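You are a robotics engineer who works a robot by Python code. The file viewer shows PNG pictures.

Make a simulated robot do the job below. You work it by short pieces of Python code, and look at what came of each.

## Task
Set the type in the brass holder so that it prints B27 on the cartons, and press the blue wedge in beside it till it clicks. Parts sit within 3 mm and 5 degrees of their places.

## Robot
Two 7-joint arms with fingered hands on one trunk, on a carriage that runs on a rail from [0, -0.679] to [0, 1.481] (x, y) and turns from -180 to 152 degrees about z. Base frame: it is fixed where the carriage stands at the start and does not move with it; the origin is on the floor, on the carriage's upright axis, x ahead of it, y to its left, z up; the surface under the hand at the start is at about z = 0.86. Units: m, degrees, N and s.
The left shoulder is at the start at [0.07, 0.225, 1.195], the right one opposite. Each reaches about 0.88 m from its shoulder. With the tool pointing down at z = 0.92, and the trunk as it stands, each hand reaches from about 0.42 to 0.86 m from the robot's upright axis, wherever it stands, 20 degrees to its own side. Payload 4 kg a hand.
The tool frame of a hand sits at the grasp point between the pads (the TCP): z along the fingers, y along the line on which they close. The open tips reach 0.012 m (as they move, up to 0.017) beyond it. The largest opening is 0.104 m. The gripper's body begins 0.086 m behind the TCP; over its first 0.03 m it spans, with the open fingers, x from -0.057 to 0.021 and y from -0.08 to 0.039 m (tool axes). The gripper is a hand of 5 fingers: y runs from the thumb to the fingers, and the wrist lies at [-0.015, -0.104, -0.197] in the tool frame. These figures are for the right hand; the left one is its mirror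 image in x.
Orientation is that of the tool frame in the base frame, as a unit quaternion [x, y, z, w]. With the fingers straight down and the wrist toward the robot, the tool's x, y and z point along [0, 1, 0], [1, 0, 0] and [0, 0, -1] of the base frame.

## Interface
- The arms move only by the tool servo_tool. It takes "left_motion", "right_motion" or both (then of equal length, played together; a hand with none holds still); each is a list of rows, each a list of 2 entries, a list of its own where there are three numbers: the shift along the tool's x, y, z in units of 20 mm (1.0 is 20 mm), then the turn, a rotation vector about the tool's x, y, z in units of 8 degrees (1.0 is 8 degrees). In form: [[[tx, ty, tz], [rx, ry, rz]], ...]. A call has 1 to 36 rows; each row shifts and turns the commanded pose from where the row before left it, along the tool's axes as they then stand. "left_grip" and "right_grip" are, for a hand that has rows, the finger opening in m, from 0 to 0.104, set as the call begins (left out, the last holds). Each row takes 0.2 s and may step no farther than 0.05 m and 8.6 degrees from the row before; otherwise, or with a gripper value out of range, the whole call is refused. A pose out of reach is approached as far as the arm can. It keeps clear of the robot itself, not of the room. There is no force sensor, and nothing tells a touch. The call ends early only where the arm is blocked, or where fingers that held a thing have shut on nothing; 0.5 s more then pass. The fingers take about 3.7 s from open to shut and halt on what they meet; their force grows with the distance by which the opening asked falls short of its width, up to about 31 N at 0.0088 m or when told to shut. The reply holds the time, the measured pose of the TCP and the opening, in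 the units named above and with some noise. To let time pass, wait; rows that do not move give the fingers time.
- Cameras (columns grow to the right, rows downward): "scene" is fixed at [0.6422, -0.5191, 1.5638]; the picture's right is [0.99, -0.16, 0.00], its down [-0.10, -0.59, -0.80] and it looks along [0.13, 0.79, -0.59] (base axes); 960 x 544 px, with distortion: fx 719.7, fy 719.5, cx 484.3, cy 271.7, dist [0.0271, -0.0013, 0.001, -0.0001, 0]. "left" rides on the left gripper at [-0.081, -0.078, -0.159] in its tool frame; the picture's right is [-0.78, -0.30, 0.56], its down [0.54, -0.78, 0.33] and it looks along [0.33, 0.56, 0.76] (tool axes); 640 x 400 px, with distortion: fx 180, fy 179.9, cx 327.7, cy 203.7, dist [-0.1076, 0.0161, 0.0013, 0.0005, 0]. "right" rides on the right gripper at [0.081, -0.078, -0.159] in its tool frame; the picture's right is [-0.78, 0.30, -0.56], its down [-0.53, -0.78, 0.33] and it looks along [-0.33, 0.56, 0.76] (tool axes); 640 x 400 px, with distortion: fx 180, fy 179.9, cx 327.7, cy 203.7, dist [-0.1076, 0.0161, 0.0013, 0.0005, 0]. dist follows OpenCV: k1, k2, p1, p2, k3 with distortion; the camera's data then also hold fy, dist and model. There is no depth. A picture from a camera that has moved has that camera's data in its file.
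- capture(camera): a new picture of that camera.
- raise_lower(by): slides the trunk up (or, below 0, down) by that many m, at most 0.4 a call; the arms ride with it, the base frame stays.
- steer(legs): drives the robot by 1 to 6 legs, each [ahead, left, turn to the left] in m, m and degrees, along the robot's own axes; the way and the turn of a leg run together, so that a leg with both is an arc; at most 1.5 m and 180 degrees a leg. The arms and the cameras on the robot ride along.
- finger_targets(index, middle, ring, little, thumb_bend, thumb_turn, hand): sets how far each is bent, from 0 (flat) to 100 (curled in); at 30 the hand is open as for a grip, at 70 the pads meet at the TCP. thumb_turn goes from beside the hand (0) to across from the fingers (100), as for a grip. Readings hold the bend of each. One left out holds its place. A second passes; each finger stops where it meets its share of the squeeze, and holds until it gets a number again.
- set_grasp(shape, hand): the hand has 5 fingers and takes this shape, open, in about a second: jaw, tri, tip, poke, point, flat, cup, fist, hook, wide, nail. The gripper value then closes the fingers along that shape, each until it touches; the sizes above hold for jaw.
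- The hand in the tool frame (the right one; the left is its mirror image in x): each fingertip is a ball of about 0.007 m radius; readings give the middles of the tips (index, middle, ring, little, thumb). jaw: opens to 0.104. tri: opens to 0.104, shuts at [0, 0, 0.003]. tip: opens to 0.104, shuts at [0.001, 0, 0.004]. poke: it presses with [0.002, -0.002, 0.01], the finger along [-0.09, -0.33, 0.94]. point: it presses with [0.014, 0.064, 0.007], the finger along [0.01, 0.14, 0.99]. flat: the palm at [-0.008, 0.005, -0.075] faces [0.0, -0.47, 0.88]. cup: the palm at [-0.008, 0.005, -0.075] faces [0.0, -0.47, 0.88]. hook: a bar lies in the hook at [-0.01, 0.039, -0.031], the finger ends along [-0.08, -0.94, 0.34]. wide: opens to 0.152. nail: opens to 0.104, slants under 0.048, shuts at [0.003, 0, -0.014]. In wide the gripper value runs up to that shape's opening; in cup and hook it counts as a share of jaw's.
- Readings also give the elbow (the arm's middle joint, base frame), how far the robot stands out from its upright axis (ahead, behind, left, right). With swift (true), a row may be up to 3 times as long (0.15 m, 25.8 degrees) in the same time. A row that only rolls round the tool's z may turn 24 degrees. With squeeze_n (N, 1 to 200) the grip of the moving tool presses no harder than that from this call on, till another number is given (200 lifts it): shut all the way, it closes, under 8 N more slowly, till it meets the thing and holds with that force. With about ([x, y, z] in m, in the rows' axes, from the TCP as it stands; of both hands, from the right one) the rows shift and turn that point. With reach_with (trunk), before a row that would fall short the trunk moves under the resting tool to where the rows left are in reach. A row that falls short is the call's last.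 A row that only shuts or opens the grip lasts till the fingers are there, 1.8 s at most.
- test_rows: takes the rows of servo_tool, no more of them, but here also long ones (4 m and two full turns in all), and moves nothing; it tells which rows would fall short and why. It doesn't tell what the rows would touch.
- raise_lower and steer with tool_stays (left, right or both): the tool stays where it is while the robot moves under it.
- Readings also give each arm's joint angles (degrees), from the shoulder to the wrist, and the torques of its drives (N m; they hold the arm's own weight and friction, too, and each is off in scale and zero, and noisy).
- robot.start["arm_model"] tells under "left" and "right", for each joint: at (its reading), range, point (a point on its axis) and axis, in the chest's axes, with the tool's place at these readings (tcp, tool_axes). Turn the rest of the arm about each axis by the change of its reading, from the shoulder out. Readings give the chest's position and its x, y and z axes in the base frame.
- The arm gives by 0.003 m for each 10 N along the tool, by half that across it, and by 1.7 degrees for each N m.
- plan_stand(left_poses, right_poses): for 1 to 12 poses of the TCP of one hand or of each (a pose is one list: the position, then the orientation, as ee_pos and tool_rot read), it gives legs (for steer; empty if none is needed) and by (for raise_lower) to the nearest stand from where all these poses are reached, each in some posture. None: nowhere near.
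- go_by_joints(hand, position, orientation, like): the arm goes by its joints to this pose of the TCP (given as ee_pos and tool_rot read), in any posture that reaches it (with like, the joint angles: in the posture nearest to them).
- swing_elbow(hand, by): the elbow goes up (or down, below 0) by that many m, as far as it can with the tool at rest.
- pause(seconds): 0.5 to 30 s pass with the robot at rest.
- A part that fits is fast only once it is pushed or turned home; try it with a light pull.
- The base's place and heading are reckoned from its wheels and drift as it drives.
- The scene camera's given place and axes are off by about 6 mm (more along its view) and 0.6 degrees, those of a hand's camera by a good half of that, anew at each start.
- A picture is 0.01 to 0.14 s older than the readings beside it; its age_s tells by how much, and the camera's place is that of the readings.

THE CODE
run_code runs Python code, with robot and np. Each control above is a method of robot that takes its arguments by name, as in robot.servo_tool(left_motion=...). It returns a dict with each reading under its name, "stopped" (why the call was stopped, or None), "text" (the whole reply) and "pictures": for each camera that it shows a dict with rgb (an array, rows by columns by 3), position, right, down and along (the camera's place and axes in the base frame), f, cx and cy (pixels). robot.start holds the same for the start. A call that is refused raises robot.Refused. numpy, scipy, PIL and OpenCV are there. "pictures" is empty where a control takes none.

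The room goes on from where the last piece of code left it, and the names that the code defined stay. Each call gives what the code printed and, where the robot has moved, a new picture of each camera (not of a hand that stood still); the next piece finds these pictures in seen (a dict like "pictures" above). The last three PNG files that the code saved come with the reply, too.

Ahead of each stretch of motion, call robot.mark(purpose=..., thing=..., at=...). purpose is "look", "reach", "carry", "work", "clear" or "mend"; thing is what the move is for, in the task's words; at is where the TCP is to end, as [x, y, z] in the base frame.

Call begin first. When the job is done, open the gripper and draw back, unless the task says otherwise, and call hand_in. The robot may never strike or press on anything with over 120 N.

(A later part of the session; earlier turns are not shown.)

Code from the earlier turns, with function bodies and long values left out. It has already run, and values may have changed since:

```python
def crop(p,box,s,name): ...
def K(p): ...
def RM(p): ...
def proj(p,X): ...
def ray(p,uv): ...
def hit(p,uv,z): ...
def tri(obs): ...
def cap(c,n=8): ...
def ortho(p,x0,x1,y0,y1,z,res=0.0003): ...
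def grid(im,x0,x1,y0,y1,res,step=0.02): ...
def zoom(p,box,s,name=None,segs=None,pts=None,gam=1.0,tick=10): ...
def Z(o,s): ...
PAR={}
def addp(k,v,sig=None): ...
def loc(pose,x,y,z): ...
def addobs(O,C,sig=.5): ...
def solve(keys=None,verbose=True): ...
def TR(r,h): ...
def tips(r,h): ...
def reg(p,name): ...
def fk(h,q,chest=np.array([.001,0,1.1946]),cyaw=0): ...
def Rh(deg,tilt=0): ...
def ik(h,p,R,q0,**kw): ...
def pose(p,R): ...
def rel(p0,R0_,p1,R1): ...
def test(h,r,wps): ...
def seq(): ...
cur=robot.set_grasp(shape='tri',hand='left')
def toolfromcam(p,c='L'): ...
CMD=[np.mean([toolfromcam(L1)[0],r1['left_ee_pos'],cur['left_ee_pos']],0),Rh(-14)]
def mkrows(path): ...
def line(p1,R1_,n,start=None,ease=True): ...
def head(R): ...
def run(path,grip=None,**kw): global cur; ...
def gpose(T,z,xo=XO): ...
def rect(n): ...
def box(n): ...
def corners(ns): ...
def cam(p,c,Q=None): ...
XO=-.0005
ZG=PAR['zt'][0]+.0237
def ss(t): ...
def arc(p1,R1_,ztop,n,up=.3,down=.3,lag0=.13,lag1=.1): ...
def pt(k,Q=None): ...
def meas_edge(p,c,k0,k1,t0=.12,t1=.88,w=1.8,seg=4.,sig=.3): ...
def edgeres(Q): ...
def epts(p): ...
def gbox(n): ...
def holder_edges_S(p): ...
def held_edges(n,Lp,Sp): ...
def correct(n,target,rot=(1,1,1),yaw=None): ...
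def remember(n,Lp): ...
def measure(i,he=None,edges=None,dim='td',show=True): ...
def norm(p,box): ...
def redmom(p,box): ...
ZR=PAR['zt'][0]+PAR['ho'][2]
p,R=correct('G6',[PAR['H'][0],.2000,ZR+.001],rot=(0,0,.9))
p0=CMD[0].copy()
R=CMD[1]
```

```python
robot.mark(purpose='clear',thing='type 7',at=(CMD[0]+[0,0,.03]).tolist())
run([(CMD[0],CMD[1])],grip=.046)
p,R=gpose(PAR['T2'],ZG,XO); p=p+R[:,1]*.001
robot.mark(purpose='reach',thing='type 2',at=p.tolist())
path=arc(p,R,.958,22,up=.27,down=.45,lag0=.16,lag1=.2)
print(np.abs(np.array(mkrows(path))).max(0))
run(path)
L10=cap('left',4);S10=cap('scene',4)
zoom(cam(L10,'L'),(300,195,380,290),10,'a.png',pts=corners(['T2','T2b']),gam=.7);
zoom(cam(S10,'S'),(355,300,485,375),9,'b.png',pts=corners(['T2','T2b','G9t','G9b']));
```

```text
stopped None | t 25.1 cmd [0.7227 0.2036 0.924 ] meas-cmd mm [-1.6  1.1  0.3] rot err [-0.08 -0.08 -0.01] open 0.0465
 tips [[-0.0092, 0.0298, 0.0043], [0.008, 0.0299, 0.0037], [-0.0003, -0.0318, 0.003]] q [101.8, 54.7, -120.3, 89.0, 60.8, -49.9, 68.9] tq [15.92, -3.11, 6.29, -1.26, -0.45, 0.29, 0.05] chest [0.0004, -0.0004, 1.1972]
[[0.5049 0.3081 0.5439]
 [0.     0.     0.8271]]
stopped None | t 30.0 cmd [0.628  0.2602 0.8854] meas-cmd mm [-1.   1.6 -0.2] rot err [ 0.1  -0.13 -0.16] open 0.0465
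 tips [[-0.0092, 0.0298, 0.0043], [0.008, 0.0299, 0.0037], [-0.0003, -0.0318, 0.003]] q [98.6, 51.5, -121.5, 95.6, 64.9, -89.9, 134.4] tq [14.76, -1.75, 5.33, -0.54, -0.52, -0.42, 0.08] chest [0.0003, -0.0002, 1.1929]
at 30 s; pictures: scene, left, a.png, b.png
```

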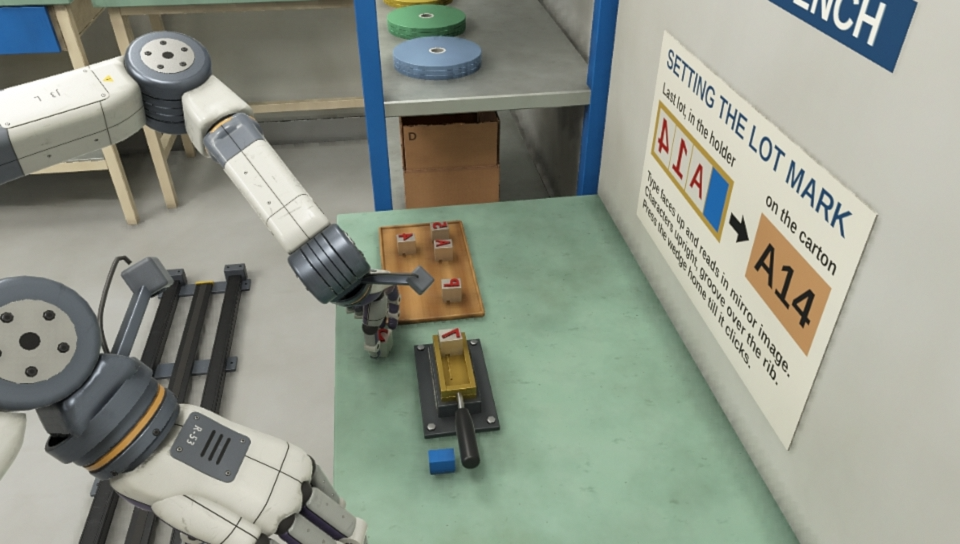

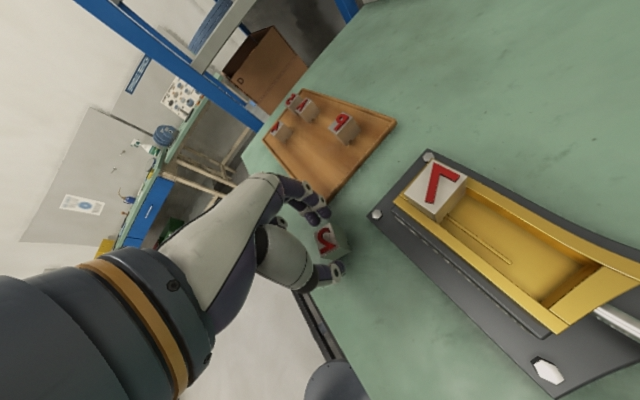

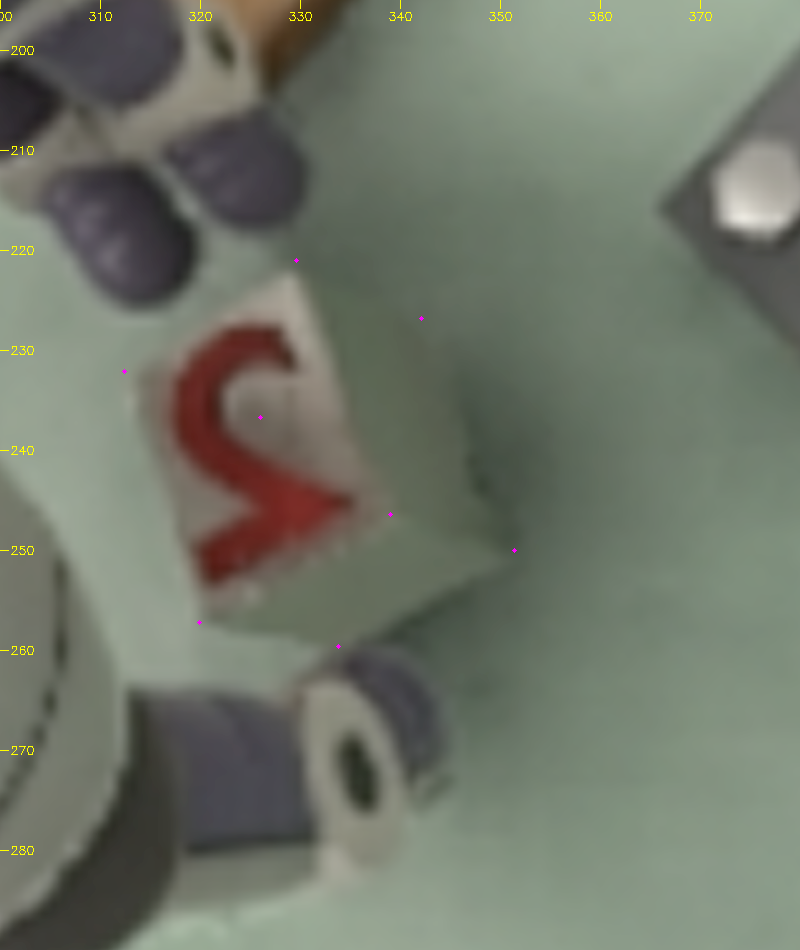

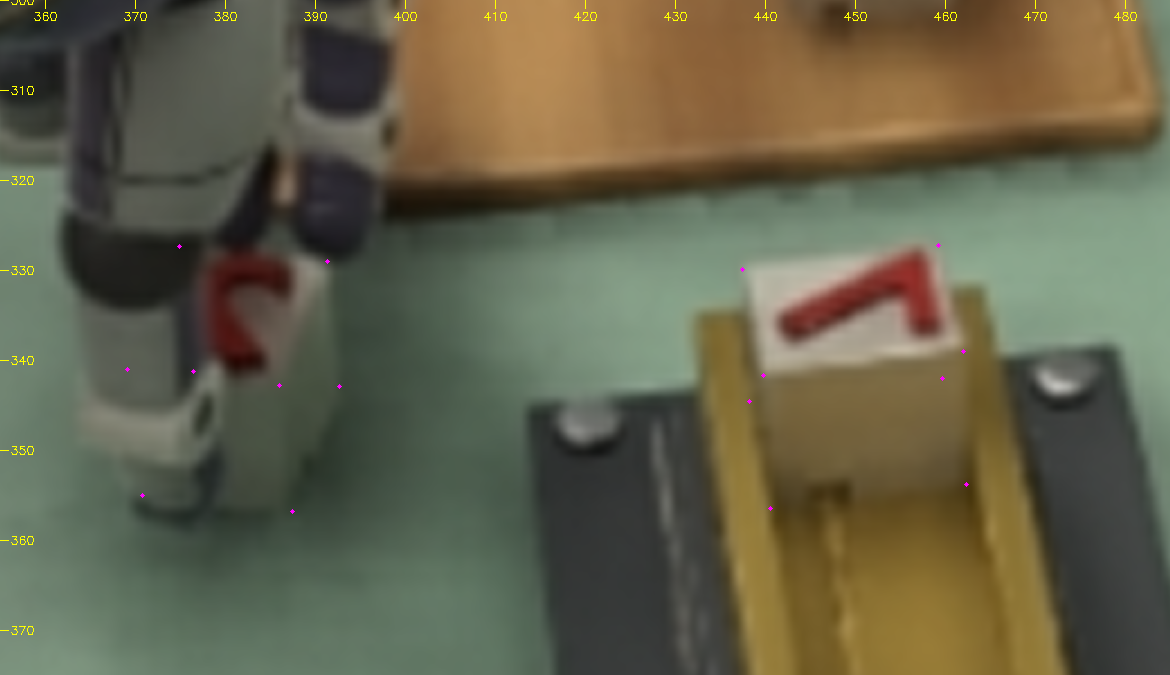

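```python
zoom(cam(L10,'L'),(385,145,495,245),10,'c.png',pts=corners(['G9t','G9b','ho','hi']));
run([(CMD[0],CMD[1])]*3,grip=0.0,squeeze_n=10)
L11=cap('left',4)
assert .02<cur['left_opening']<.031
tgt=np.array([.7225,.1755,.9375])
path=arc(tgt,Rh(2.5),.962,24,up=.4,down=.25,lag0=.1,lag1=.18)
print(np.abs(np.array(mkrows(path))).max(0))
robot.mark(purpose='carry',thing='type 2',at=[.7227,.1796,.924])
run(path)
remember('G8',L8)
measure(12)
```

```text
stopped None | t 32.4 cmd [0.628  0.2602 0.8854] meas-cmd mm [-1.   1.7 -0.1] rot err [ 0.1  -0.13 -0.16] open 0.0242
 tips [[-0.0086, 0.0191, 0.0042], [0.009, 0.0174, 0.0037], [-0.0013, -0.0209, 0.0026]] q [98.7, 51.6, -121.5, 95.6, 64.9, -89.9, 134.4] tq [14.91, -2.13, 5.07, -0.54, -0.41, -0.47, 0.07] chest [0.0003, -0.0003, 1.1929]
[[0.501  0.2057 0.5943]
 [0.     0.     0.6922]]
stopped None | t 37.6 cmd [0.7225 0.1755 0.9375] meas-cmd mm [-0.2  3.   0.3] rot err [ 0.08 -0.08  0.09] open 0.0235
 tips [[-0.0082, 0.0192, 0.0042], [0.009, 0.0174, 0.0037], [0.0004, -0.0213, 0.0031]] q [103.1, 52.0, -119.6, 89.1, 62.6, -51.5, 68.3] tq [16.16, -3.06, 6.44, -1.38, -0.56, 0.28, 0.12] chest [-0.0003, -0.0011, 1.1955]
rigid pred rel rim centre mm [0.74 6.55 0.74] [-0.24 -0.29 -1.18] pose noise [ 0.0009 -0.0007 -0.0007  0.0003 -0.0005 -0.0008]
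fit        rel rim centre mm [0.62 6.24 3.32] [0.36 0.72 1.09]
at 38 s; pictures: scene, left, c.png, a.png, b.png
```

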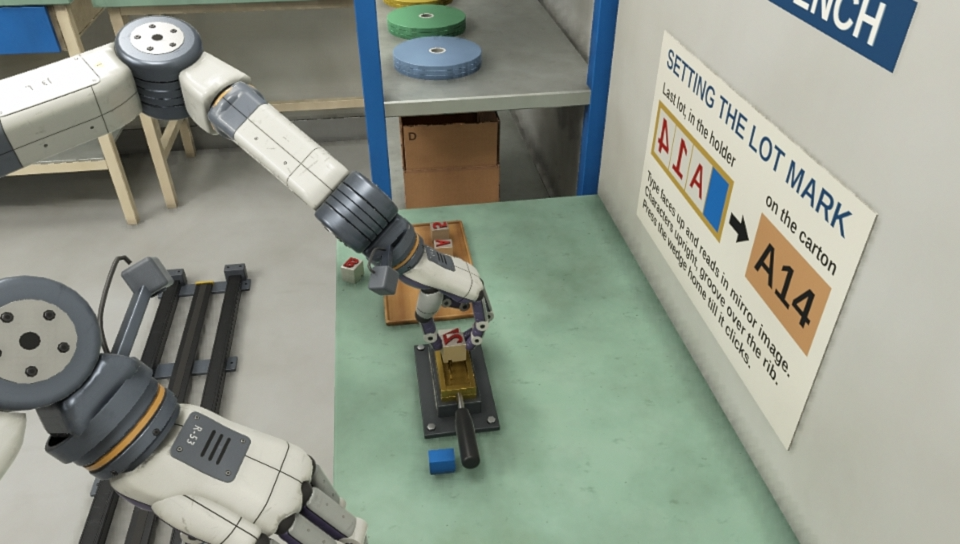

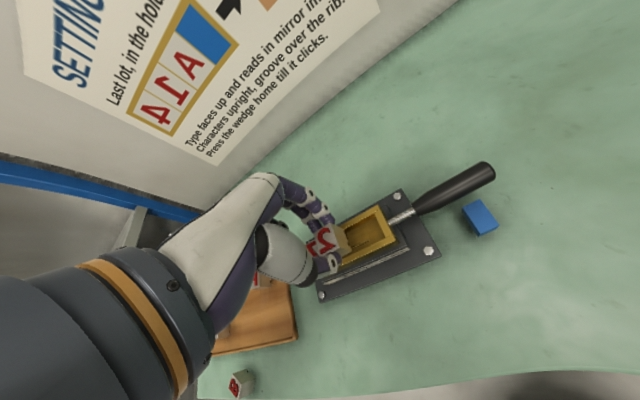

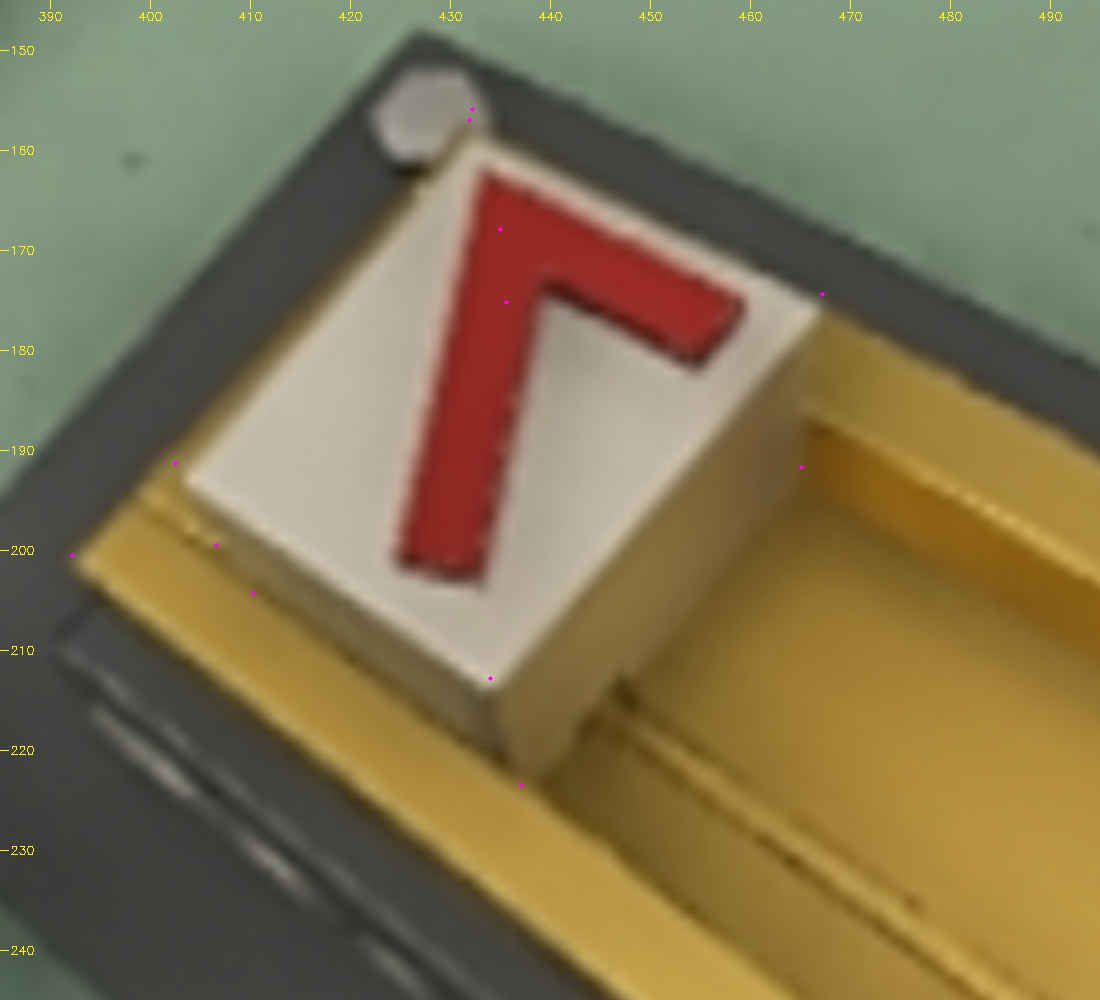

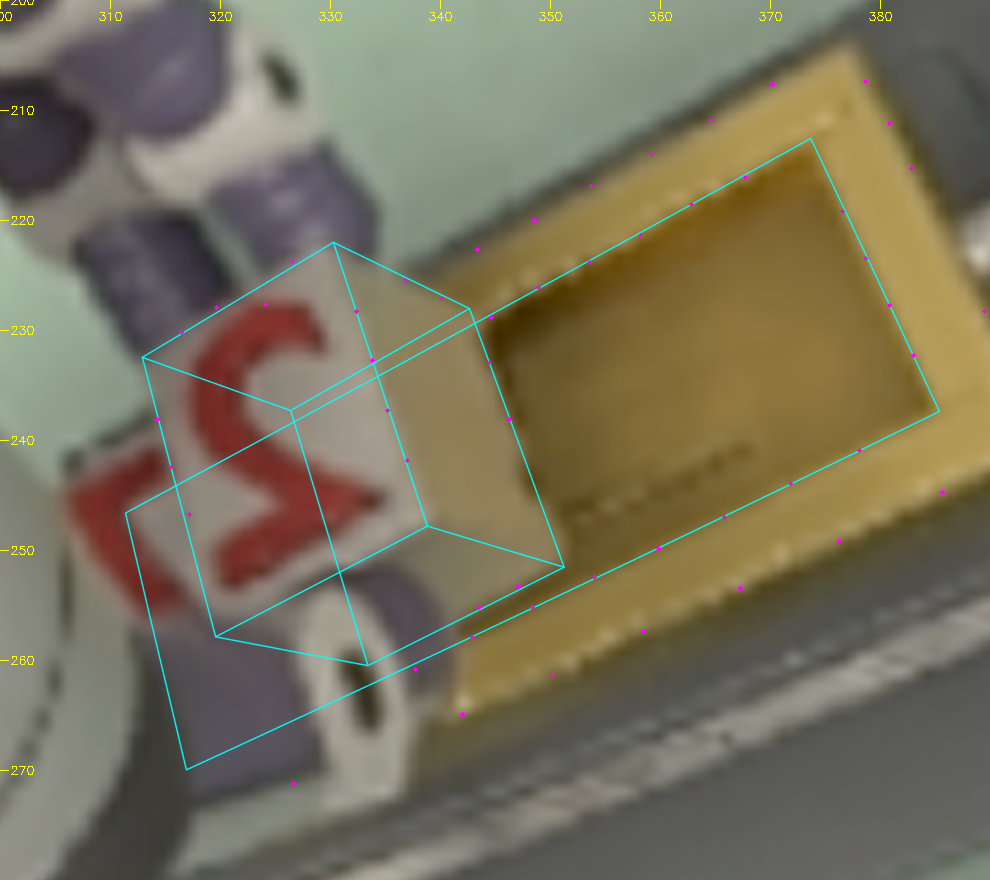

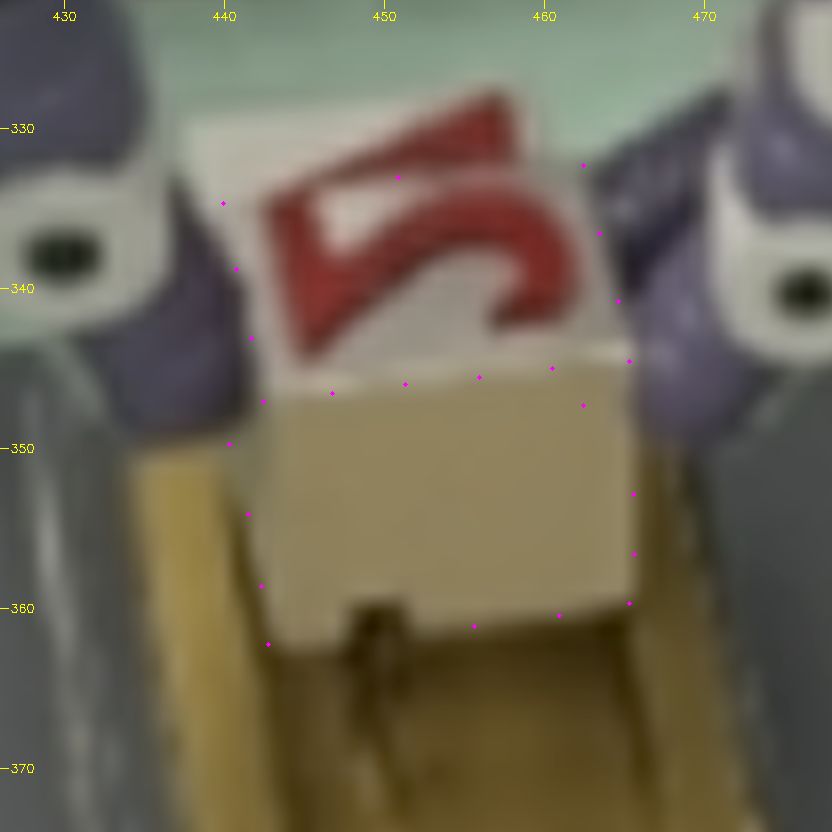

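```python
remember('G12',L12)
HE2=[('ho-+','ho--',.35,.95),('ho++','ho+-',.6,.95),('hi-+','hi--',.55,.95),('hi++','hi+-',.62,.95),('hi--','hi+-',.1,.8),('ho--','ho+-',.05,.35),('ho--','ho+-',.6,.95),('pl-+','pl--',.05,.9),('pl++','pl+-',.85,.97),('pl--','pl+-',.05,.45)]
p,R=correct('G12',[PAR['H'][0]+.0004,PAR['G12'][1],ZR+.0009],rot=(0,0,.5))
run(line(p,R,3))
measure(13,HE2)
```

```text
stopped None | t 38.7 cmd [0.7223 0.1755 0.9351] meas-cmd mm [-0.1  1.2  0.6] rot err [0.08 0.08 0.18] open 0.0235
 tips [[-0.0082, 0.0192, 0.0042], [0.009, 0.0174, 0.0037], [0.0004, -0.0213, 0.0031]] q [102.9, 52.1, -119.5, 89.1, 62.5, -51.1, 67.8] tq [16.12, -3.07, 6.51, -1.52, -0.43, 0.36, 0.0] chest [-0.0004, -0.0011, 1.1955]
rigid pred rel rim centre mm [0.35 6.83 1.17] [0.34 0.7  0.69] pose noise [-0.0003 -0.0004 -0.0008  0.0003  0.0003 -0.0005]
fit        rel rim centre mm [0.19 6.41 1.75] [0.06 0.97 2.46]
at 39 s; pictures: scene, a.png, b.png
```

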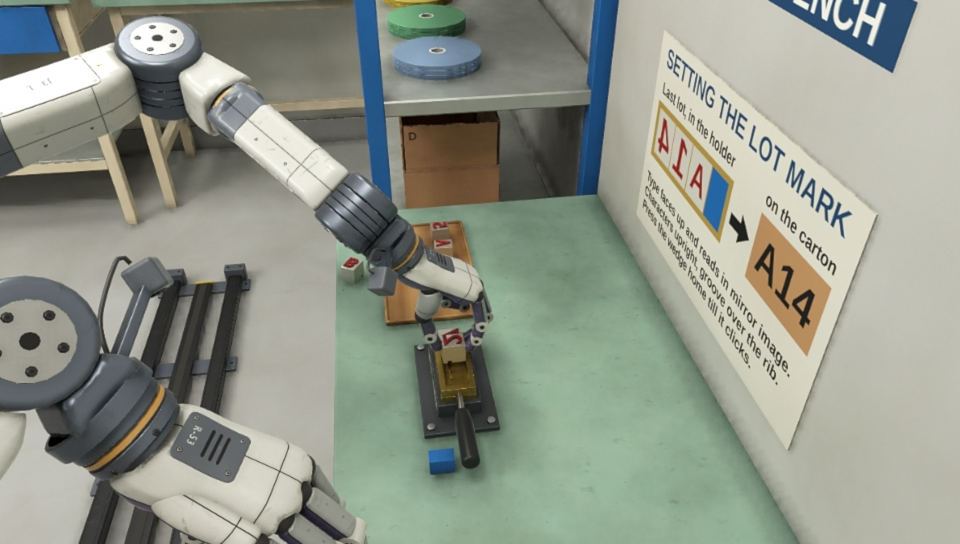

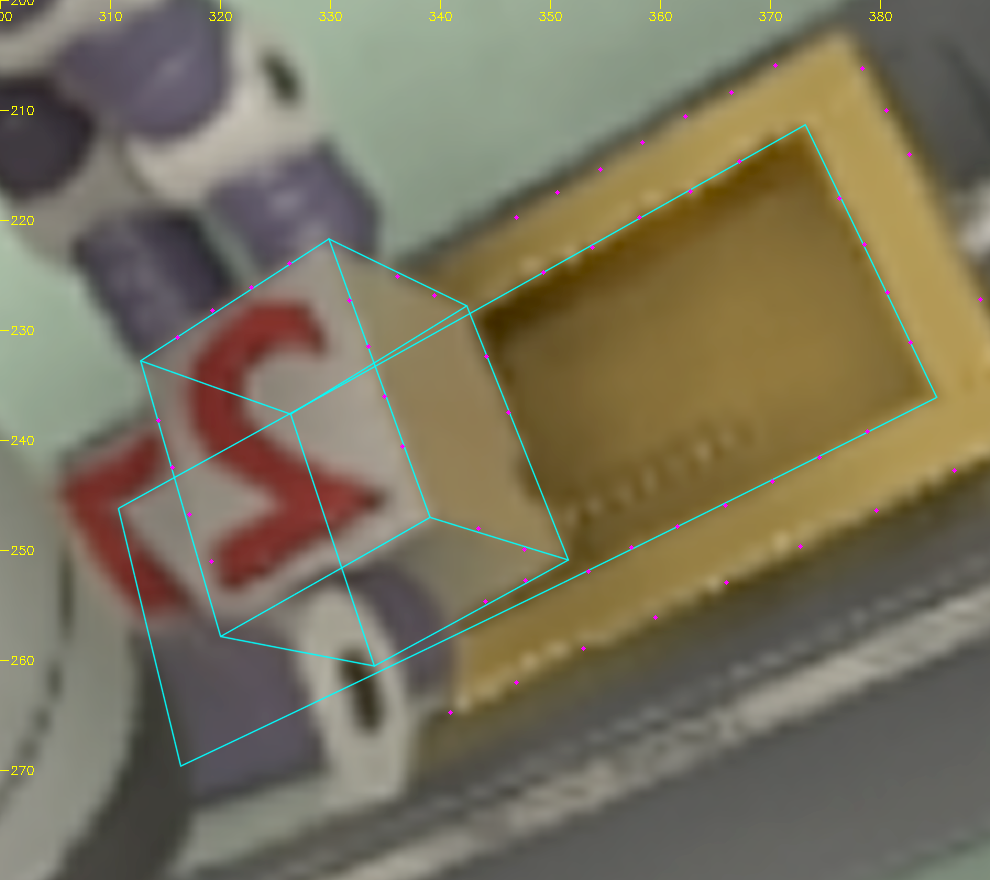

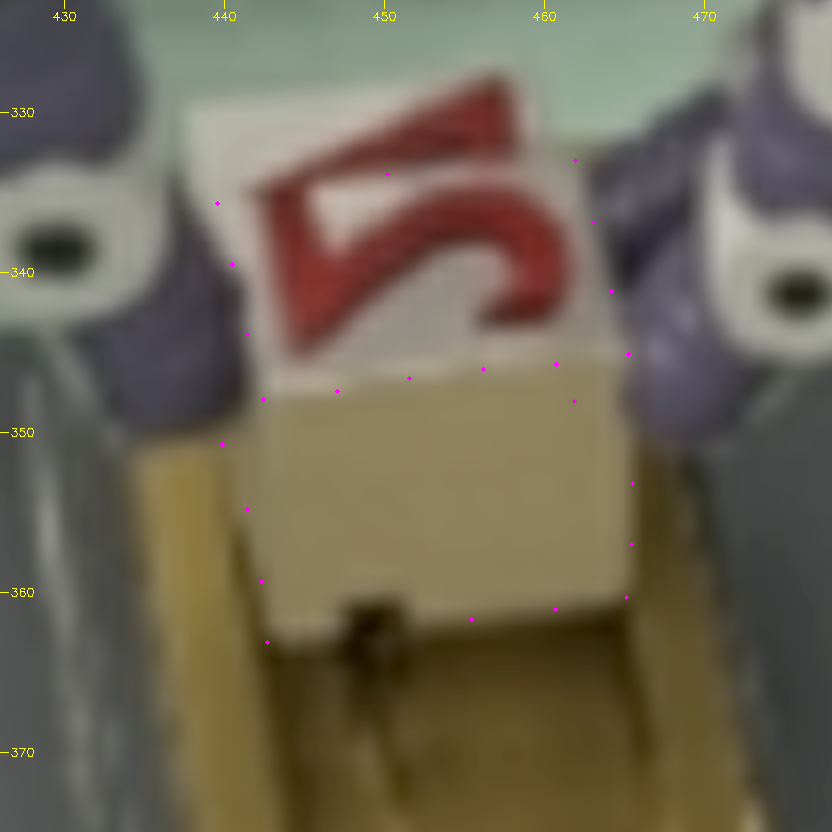

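```python
print(redmom(L13,(317,224,337,255)))
p0=CMD[0].copy();R=Rh(head(CMD[1])-.8)
run([(p0+np.array(d)/1000,R) for d in ([0,0,-.5],[0,0,-1.5],[0,0,-3],[0,0,-4.3],[0,0,-5])])
measure(14,HE2); print(redmom(L14,(317,224,337,255)))
```

```text
[195.12 323.96 240.42  79.38]
stopped None | t 40.1 cmd [0.7223 0.1755 0.9301] meas-cmd mm [-0.2  3.5  1.2] rot err [ 0.08  0.08 -0.07] open 0.0246
 tips [[-0.0087, 0.0185, 0.0026], [0.009, 0.0174, 0.0037], [0.0004, -0.0213, 0.0031]] q [102.3, 52.3, -119.5, 88.9, 62.5, -49.9, 66.8] tq [15.55, -1.83, 6.12, -1.56, -0.46, 0.23, 0.01] chest [-0.0005, -0.0012, 1.1955]
rigid pred rel rim centre mm [ 0.41  7.16 -2.93] [ 0.37  0.62 -0.5 ] pose noise [ 0.0014 -0.0015 -0.0004 -0.0001 -0.0006 -0.0008]
fit        rel rim centre mm [ 0.29  6.58 -2.53] [-0.87 -0.15  0.69]
[195.29 323.77 240.82  77.53]
at 40 s; pictures: scene, left, a.png, b.png
```

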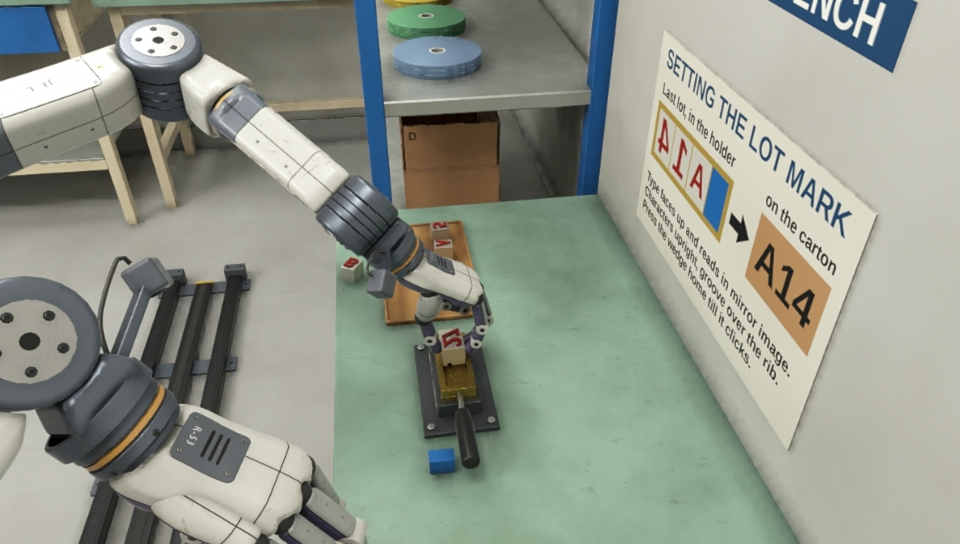

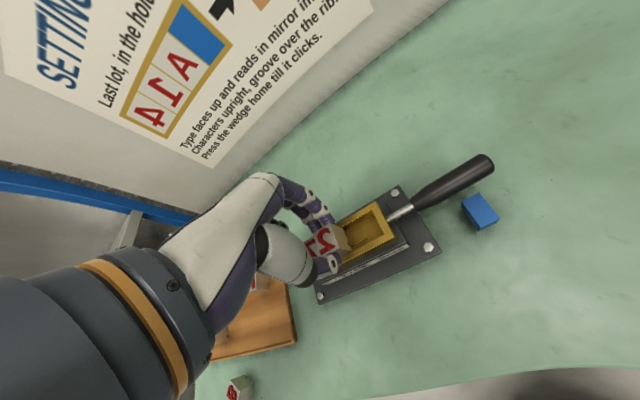

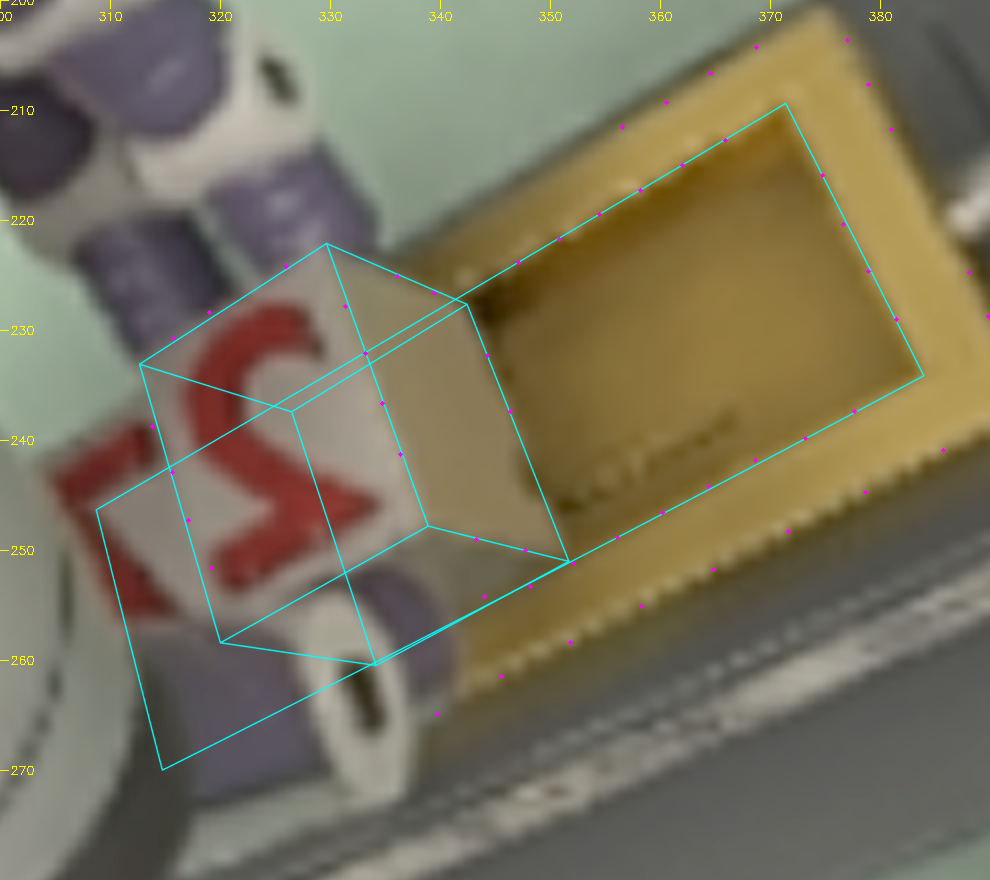

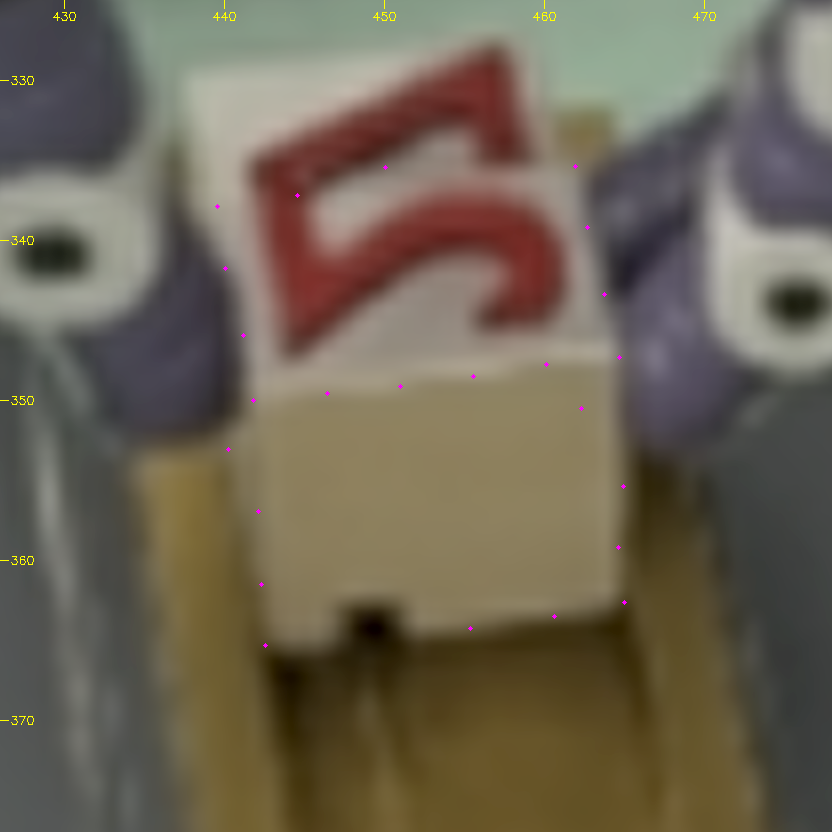

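```python
remember('G14',L14)
p0=CMD[0].copy();R=CMD[1]
run([(p0+np.array(d)/1000,R) for d in ([.1,0,-1.5],[.2,0,-4],[.3,0.2,-6.5],[.3,1.2,-7.8],[.3,2.5,-8.2],[.3,3.4,-8.6],[.3,3.4,-9])])
measure(15,HE2); print(redmom(L15,(317,224,337,255)))
```

```text
stopped None | t 41.6 cmd [0.7226 0.1789 0.9211] meas-cmd mm [-0.1 -0.1  1.9] rot err [ 0.    0.   -0.15] open 0.0252
 tips [[-0.0075, 0.0183, 0.0021], [0.0089, 0.0171, 0.0043], [-0.0006, -0.0231, 0.0034]] q [101.2, 52.3, -119.4, 88.3, 61.9, -49.1, 66.9] tq [16.2, -1.41, 5.97, -2.5, -0.87, 0.15, 0.07] chest [-0.0005, -0.0003, 1.1938]
rigid pred rel rim centre mm [  0.89   8.24 -10.63] [-0.96 -0.08  0.69] pose noise [ 0.0004 -0.     -0.0011  0.0008  0.0001 -0.0007]
fit        rel rim centre mm [  0.28   7.8  -10.1 ] [-1.26  0.01  0.53]
[200.61 323.89 241.11  78.21]
at 42 s; pictures: scene, left, a.png, b.png
```

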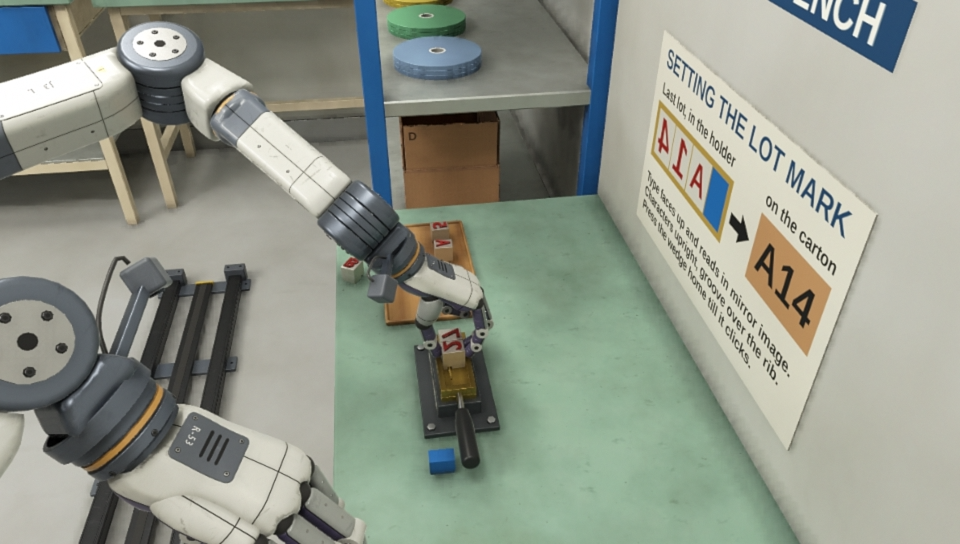

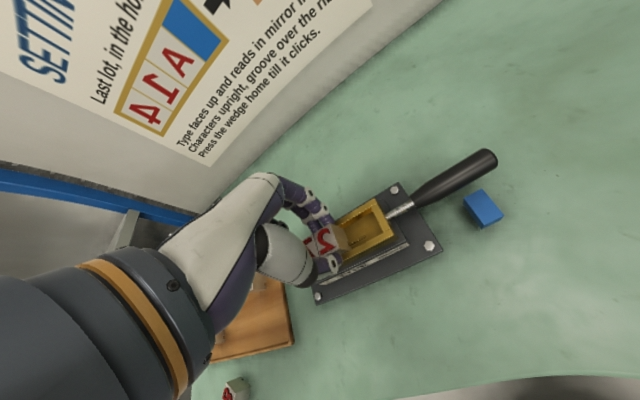

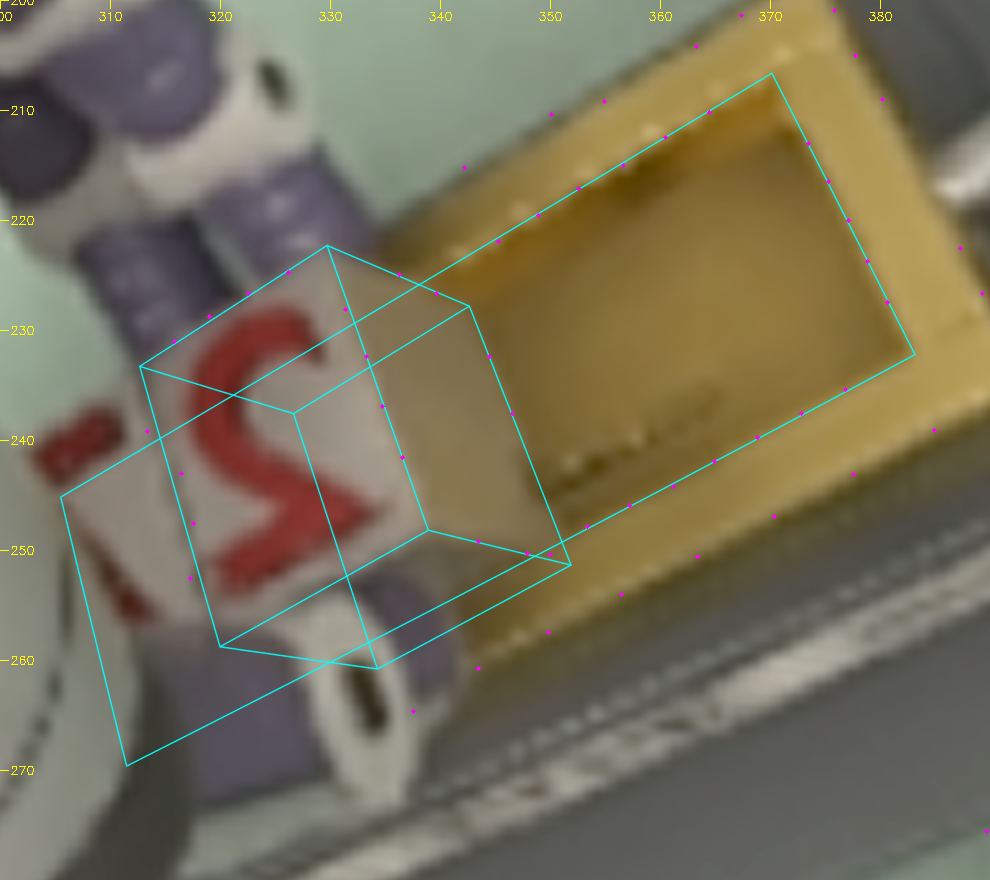

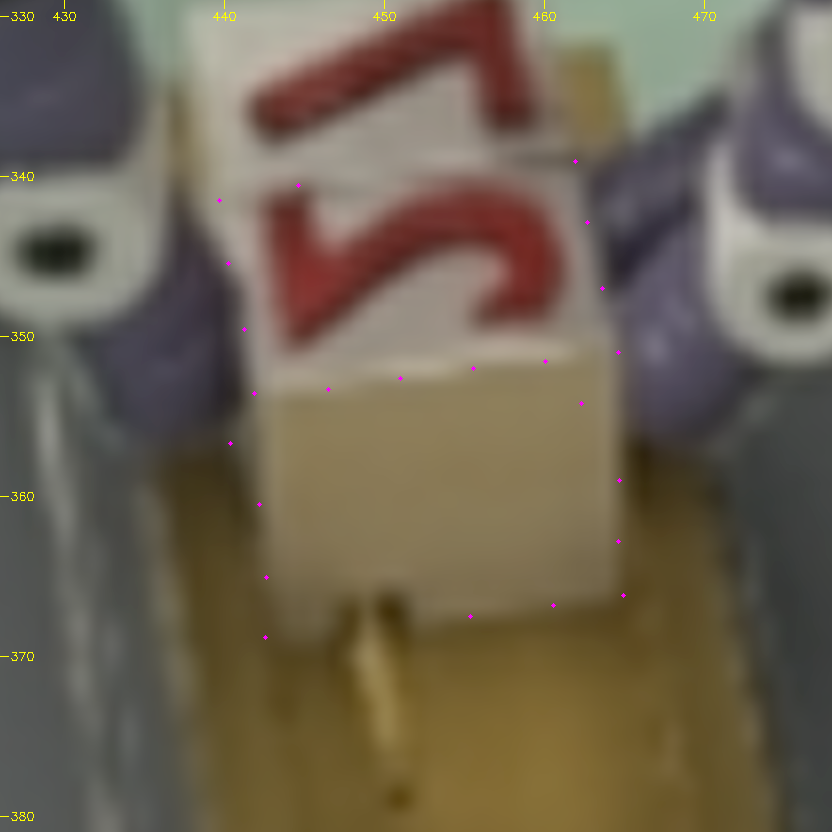

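```python
robot.mark(purpose='clear',thing='type 2',at=(CMD[0]+[0,0,.03]).tolist())
run([(CMD[0],CMD[1])],grip=.046)
p,R=gpose(PAR['TB'],ZG,.0003); p=p+R[:,1]*.001
path=arc(p,R,.965,32,up=.22,down=.35,lag0=.1,lag1=.15)
print(np.abs(np.array(mkrows(path))).max(0))
t=robot.test_rows(left_motion=mkrows(path))['text'];print(t)
assert 'every row is in reach' in t
robot.mark(purpose='reach',thing='type B',at=p.tolist())
run(path)
L16=cap('left',4);S16=cap('scene',8)
zoom(cam(L16,'L'),(300,195,380,290),10,'a.png',pts=corners(['TB','TBb']),gam=.7);
zoom(cam(S16,'S'),(420,320,490,400),12,'b.png',pts=corners(['G15t','G15b','G9t']));
```

```text
stopped None | t 43.1 cmd [0.7226 0.1789 0.9211] meas-cmd mm [0.4 1.9 0.4] rot err [-0.08 -0.08  0.17] open 0.0465
 tips [[-0.0076, 0.0303, 0.0033], [0.0084, 0.0304, 0.0041], [0.0001, -0.0314, 0.0035]] q [101.2, 52.4, -119.5, 88.4, 61.6, -49.2, 67.2] tq [16.34, -2.79, 6.26, -1.11, -0.42, 0.28, 0.05] chest [0.0009, -0.0004, 1.1944]
[[0.4727 0.8395 0.5317]
 [0.     0.     0.8688]]
every row is in reach
left fingertips at the last pose, as now bent (base frame): [[0.566, 0.421, 0.883], [0.58, 0.413, 0.882], [0.613, 0.436, 0.942], [0.623, 0.431, 0.948], [0.604, 0.469, 0.883]]
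stopped None | t 49.8 cmd [0.5892 0.4413 0.8854] meas-cmd mm [-0.3  2.3  0.9] rot err [-0.17 -0.19 -0.17] open 0.0465
 tips [[-0.0076, 0.0303, 0.0033], [0.0084, 0.0304, 0.0041], [0.0001, -0.0314, 0.0035]] q [81.2, 63.6, -103.0, 40.2, 131.1, -99.0, -133.2] tq [12.71, 1.97, 3.73, -1.16, 0.64, -0.41, 0.05] chest [0.0013, -0.0006, 1.1984]
at 50 s; pictures: scene, left, a.png, b.png
```

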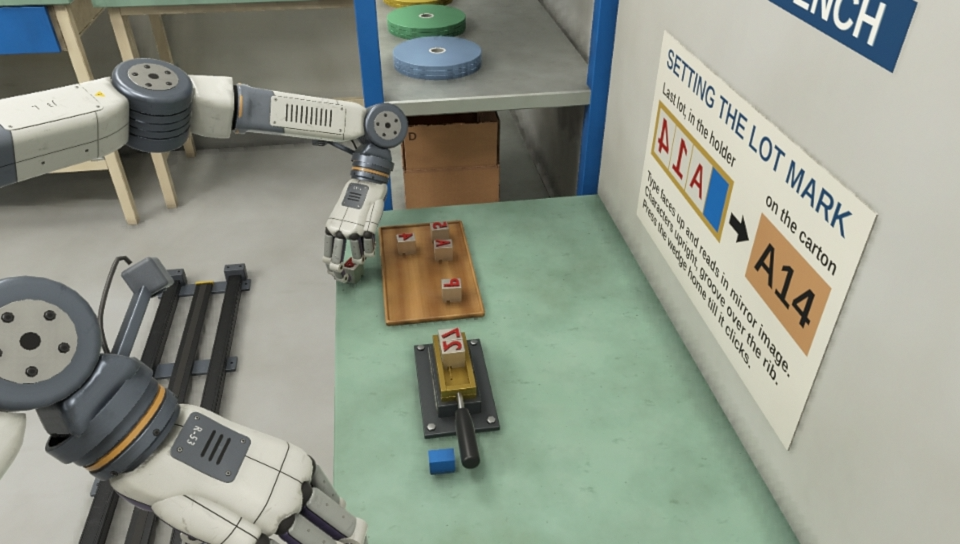

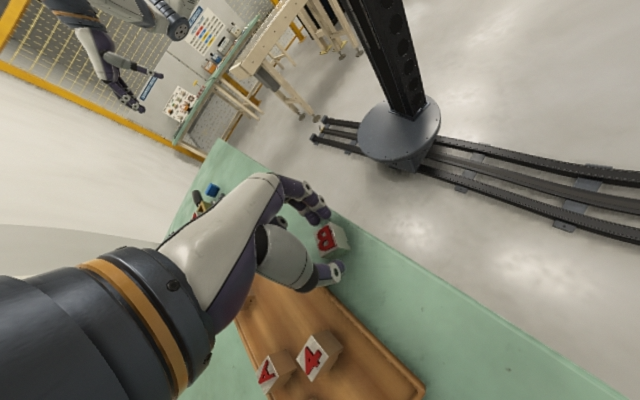

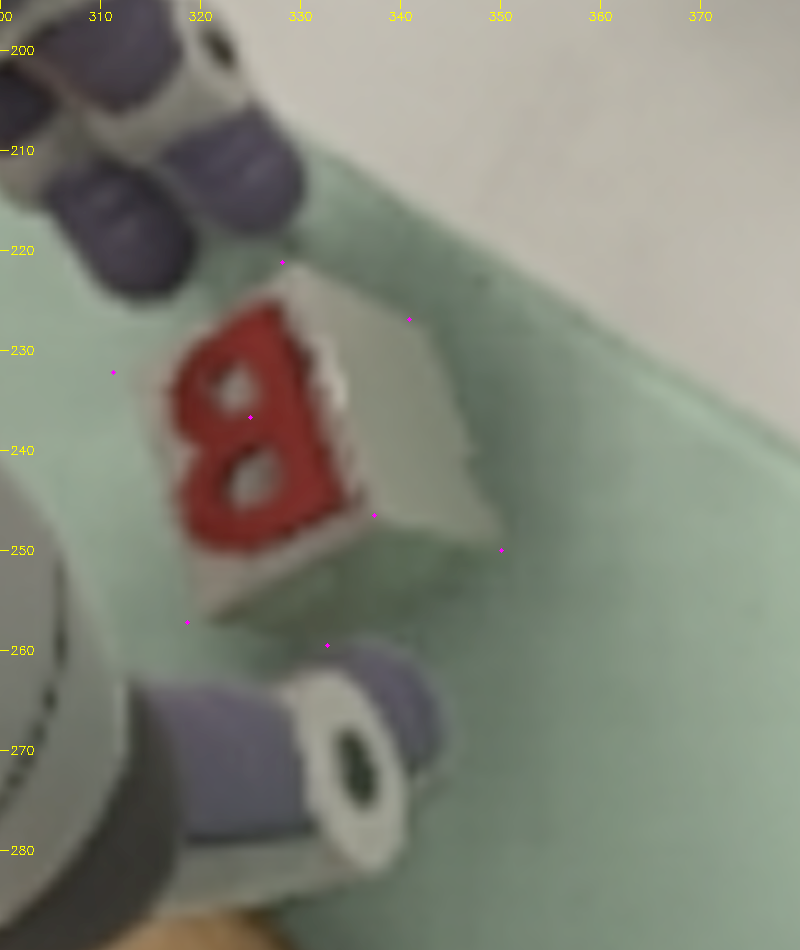

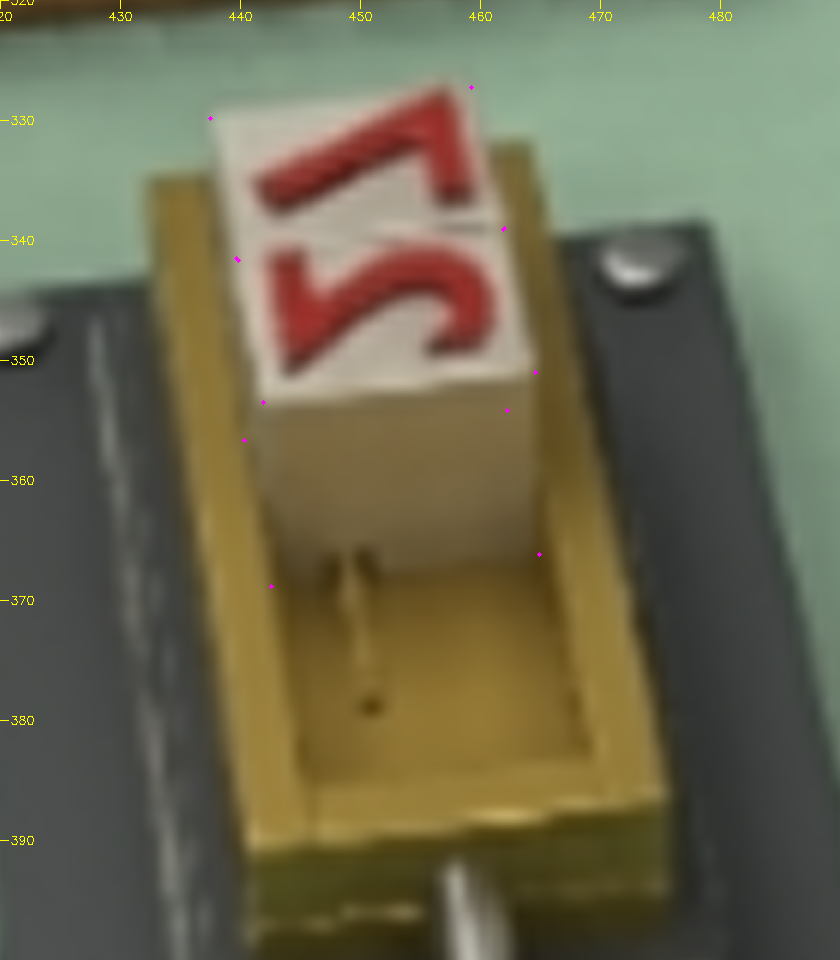

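```python
run([(CMD[0],CMD[1])]*3,grip=0.0,squeeze_n=10)
assert .02<cur['left_opening']<.031
tgt=np.array([.7222,.1505,.937])
path=arc(tgt,Rh(1.5),.965,32,up=.32,down=.22,lag0=.08,lag1=.15)
print(np.abs(np.array(mkrows(path))).max(0))
robot.mark(purpose='carry',thing='type B',at=[.7225,.155,.922])
run(path)
remember('G12',L12)
HE3=[('ho-+','ho--',.6,.95),('ho++','ho+-',.8,.97),('hi-+','hi--',.78,.96),('hi++','hi+-',.87,.97),('hi--','hi+-',.1,.8),('ho--','ho+-',.05,.35),('ho--','ho+-',.6,.95),('pl-+','pl--',.05,.9),('pl++','pl+-',.87,.97),('pl--','pl+-',.05,.42)]
measure(17,HE3)
```

```text
stopped None | t 51.8 cmd [0.5892 0.4413 0.8854] meas-cmd mm [-0.3  2.2  1.1] rot err [-0.17 -0.19 -0.17] open 0.0261
 tips [[-0.0082, 0.0184, 0.0047], [0.0085, 0.0198, 0.0036], [-0.0002, -0.0205, 0.0032]] q [81.3, 63.6, -103.0, 40.4, 131.0, -98.9, -133.1] tq [12.98, 2.15, 3.75, -1.06, 0.71, -0.56, 0.07] chest [0.0014, -0.0006, 1.1984]
[[0.4801 0.8913 0.5783]
 [0.     0.     0.8487]]
stopped None | t 58.5 cmd [0.7222 0.1505 0.937 ] meas-cmd mm [0.2 1.2 1.2] rot err [-0.08 -0.08 -0.04] open 0.0266
 tips [[-0.0082, 0.0184, 0.0047], [0.0077, 0.019, 0.0034], [-0.0009, -0.0212, 0.003]] q [103.0, 48.9, -119.8, 88.7, 62.7, -51.6, 69.8] tq [16.84, -2.94, 6.33, -1.6, -0.59, 0.33, 0.1] chest [0.0004, 0.0003, 1.1941]
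rigid pred rel rim centre mm [  0.61 -18.48   2.32] [ 0.35  0.68 -0.17] pose noise [ 0.0009 -0.0005 -0.0004  0.0002 -0.0005 -0.0005]
fit        rel rim centre mm [  0.88 -19.1    3.33] [-0.09  1.1   0.22]
at 59 s; pictures: scene, left, a.png, b.png
```

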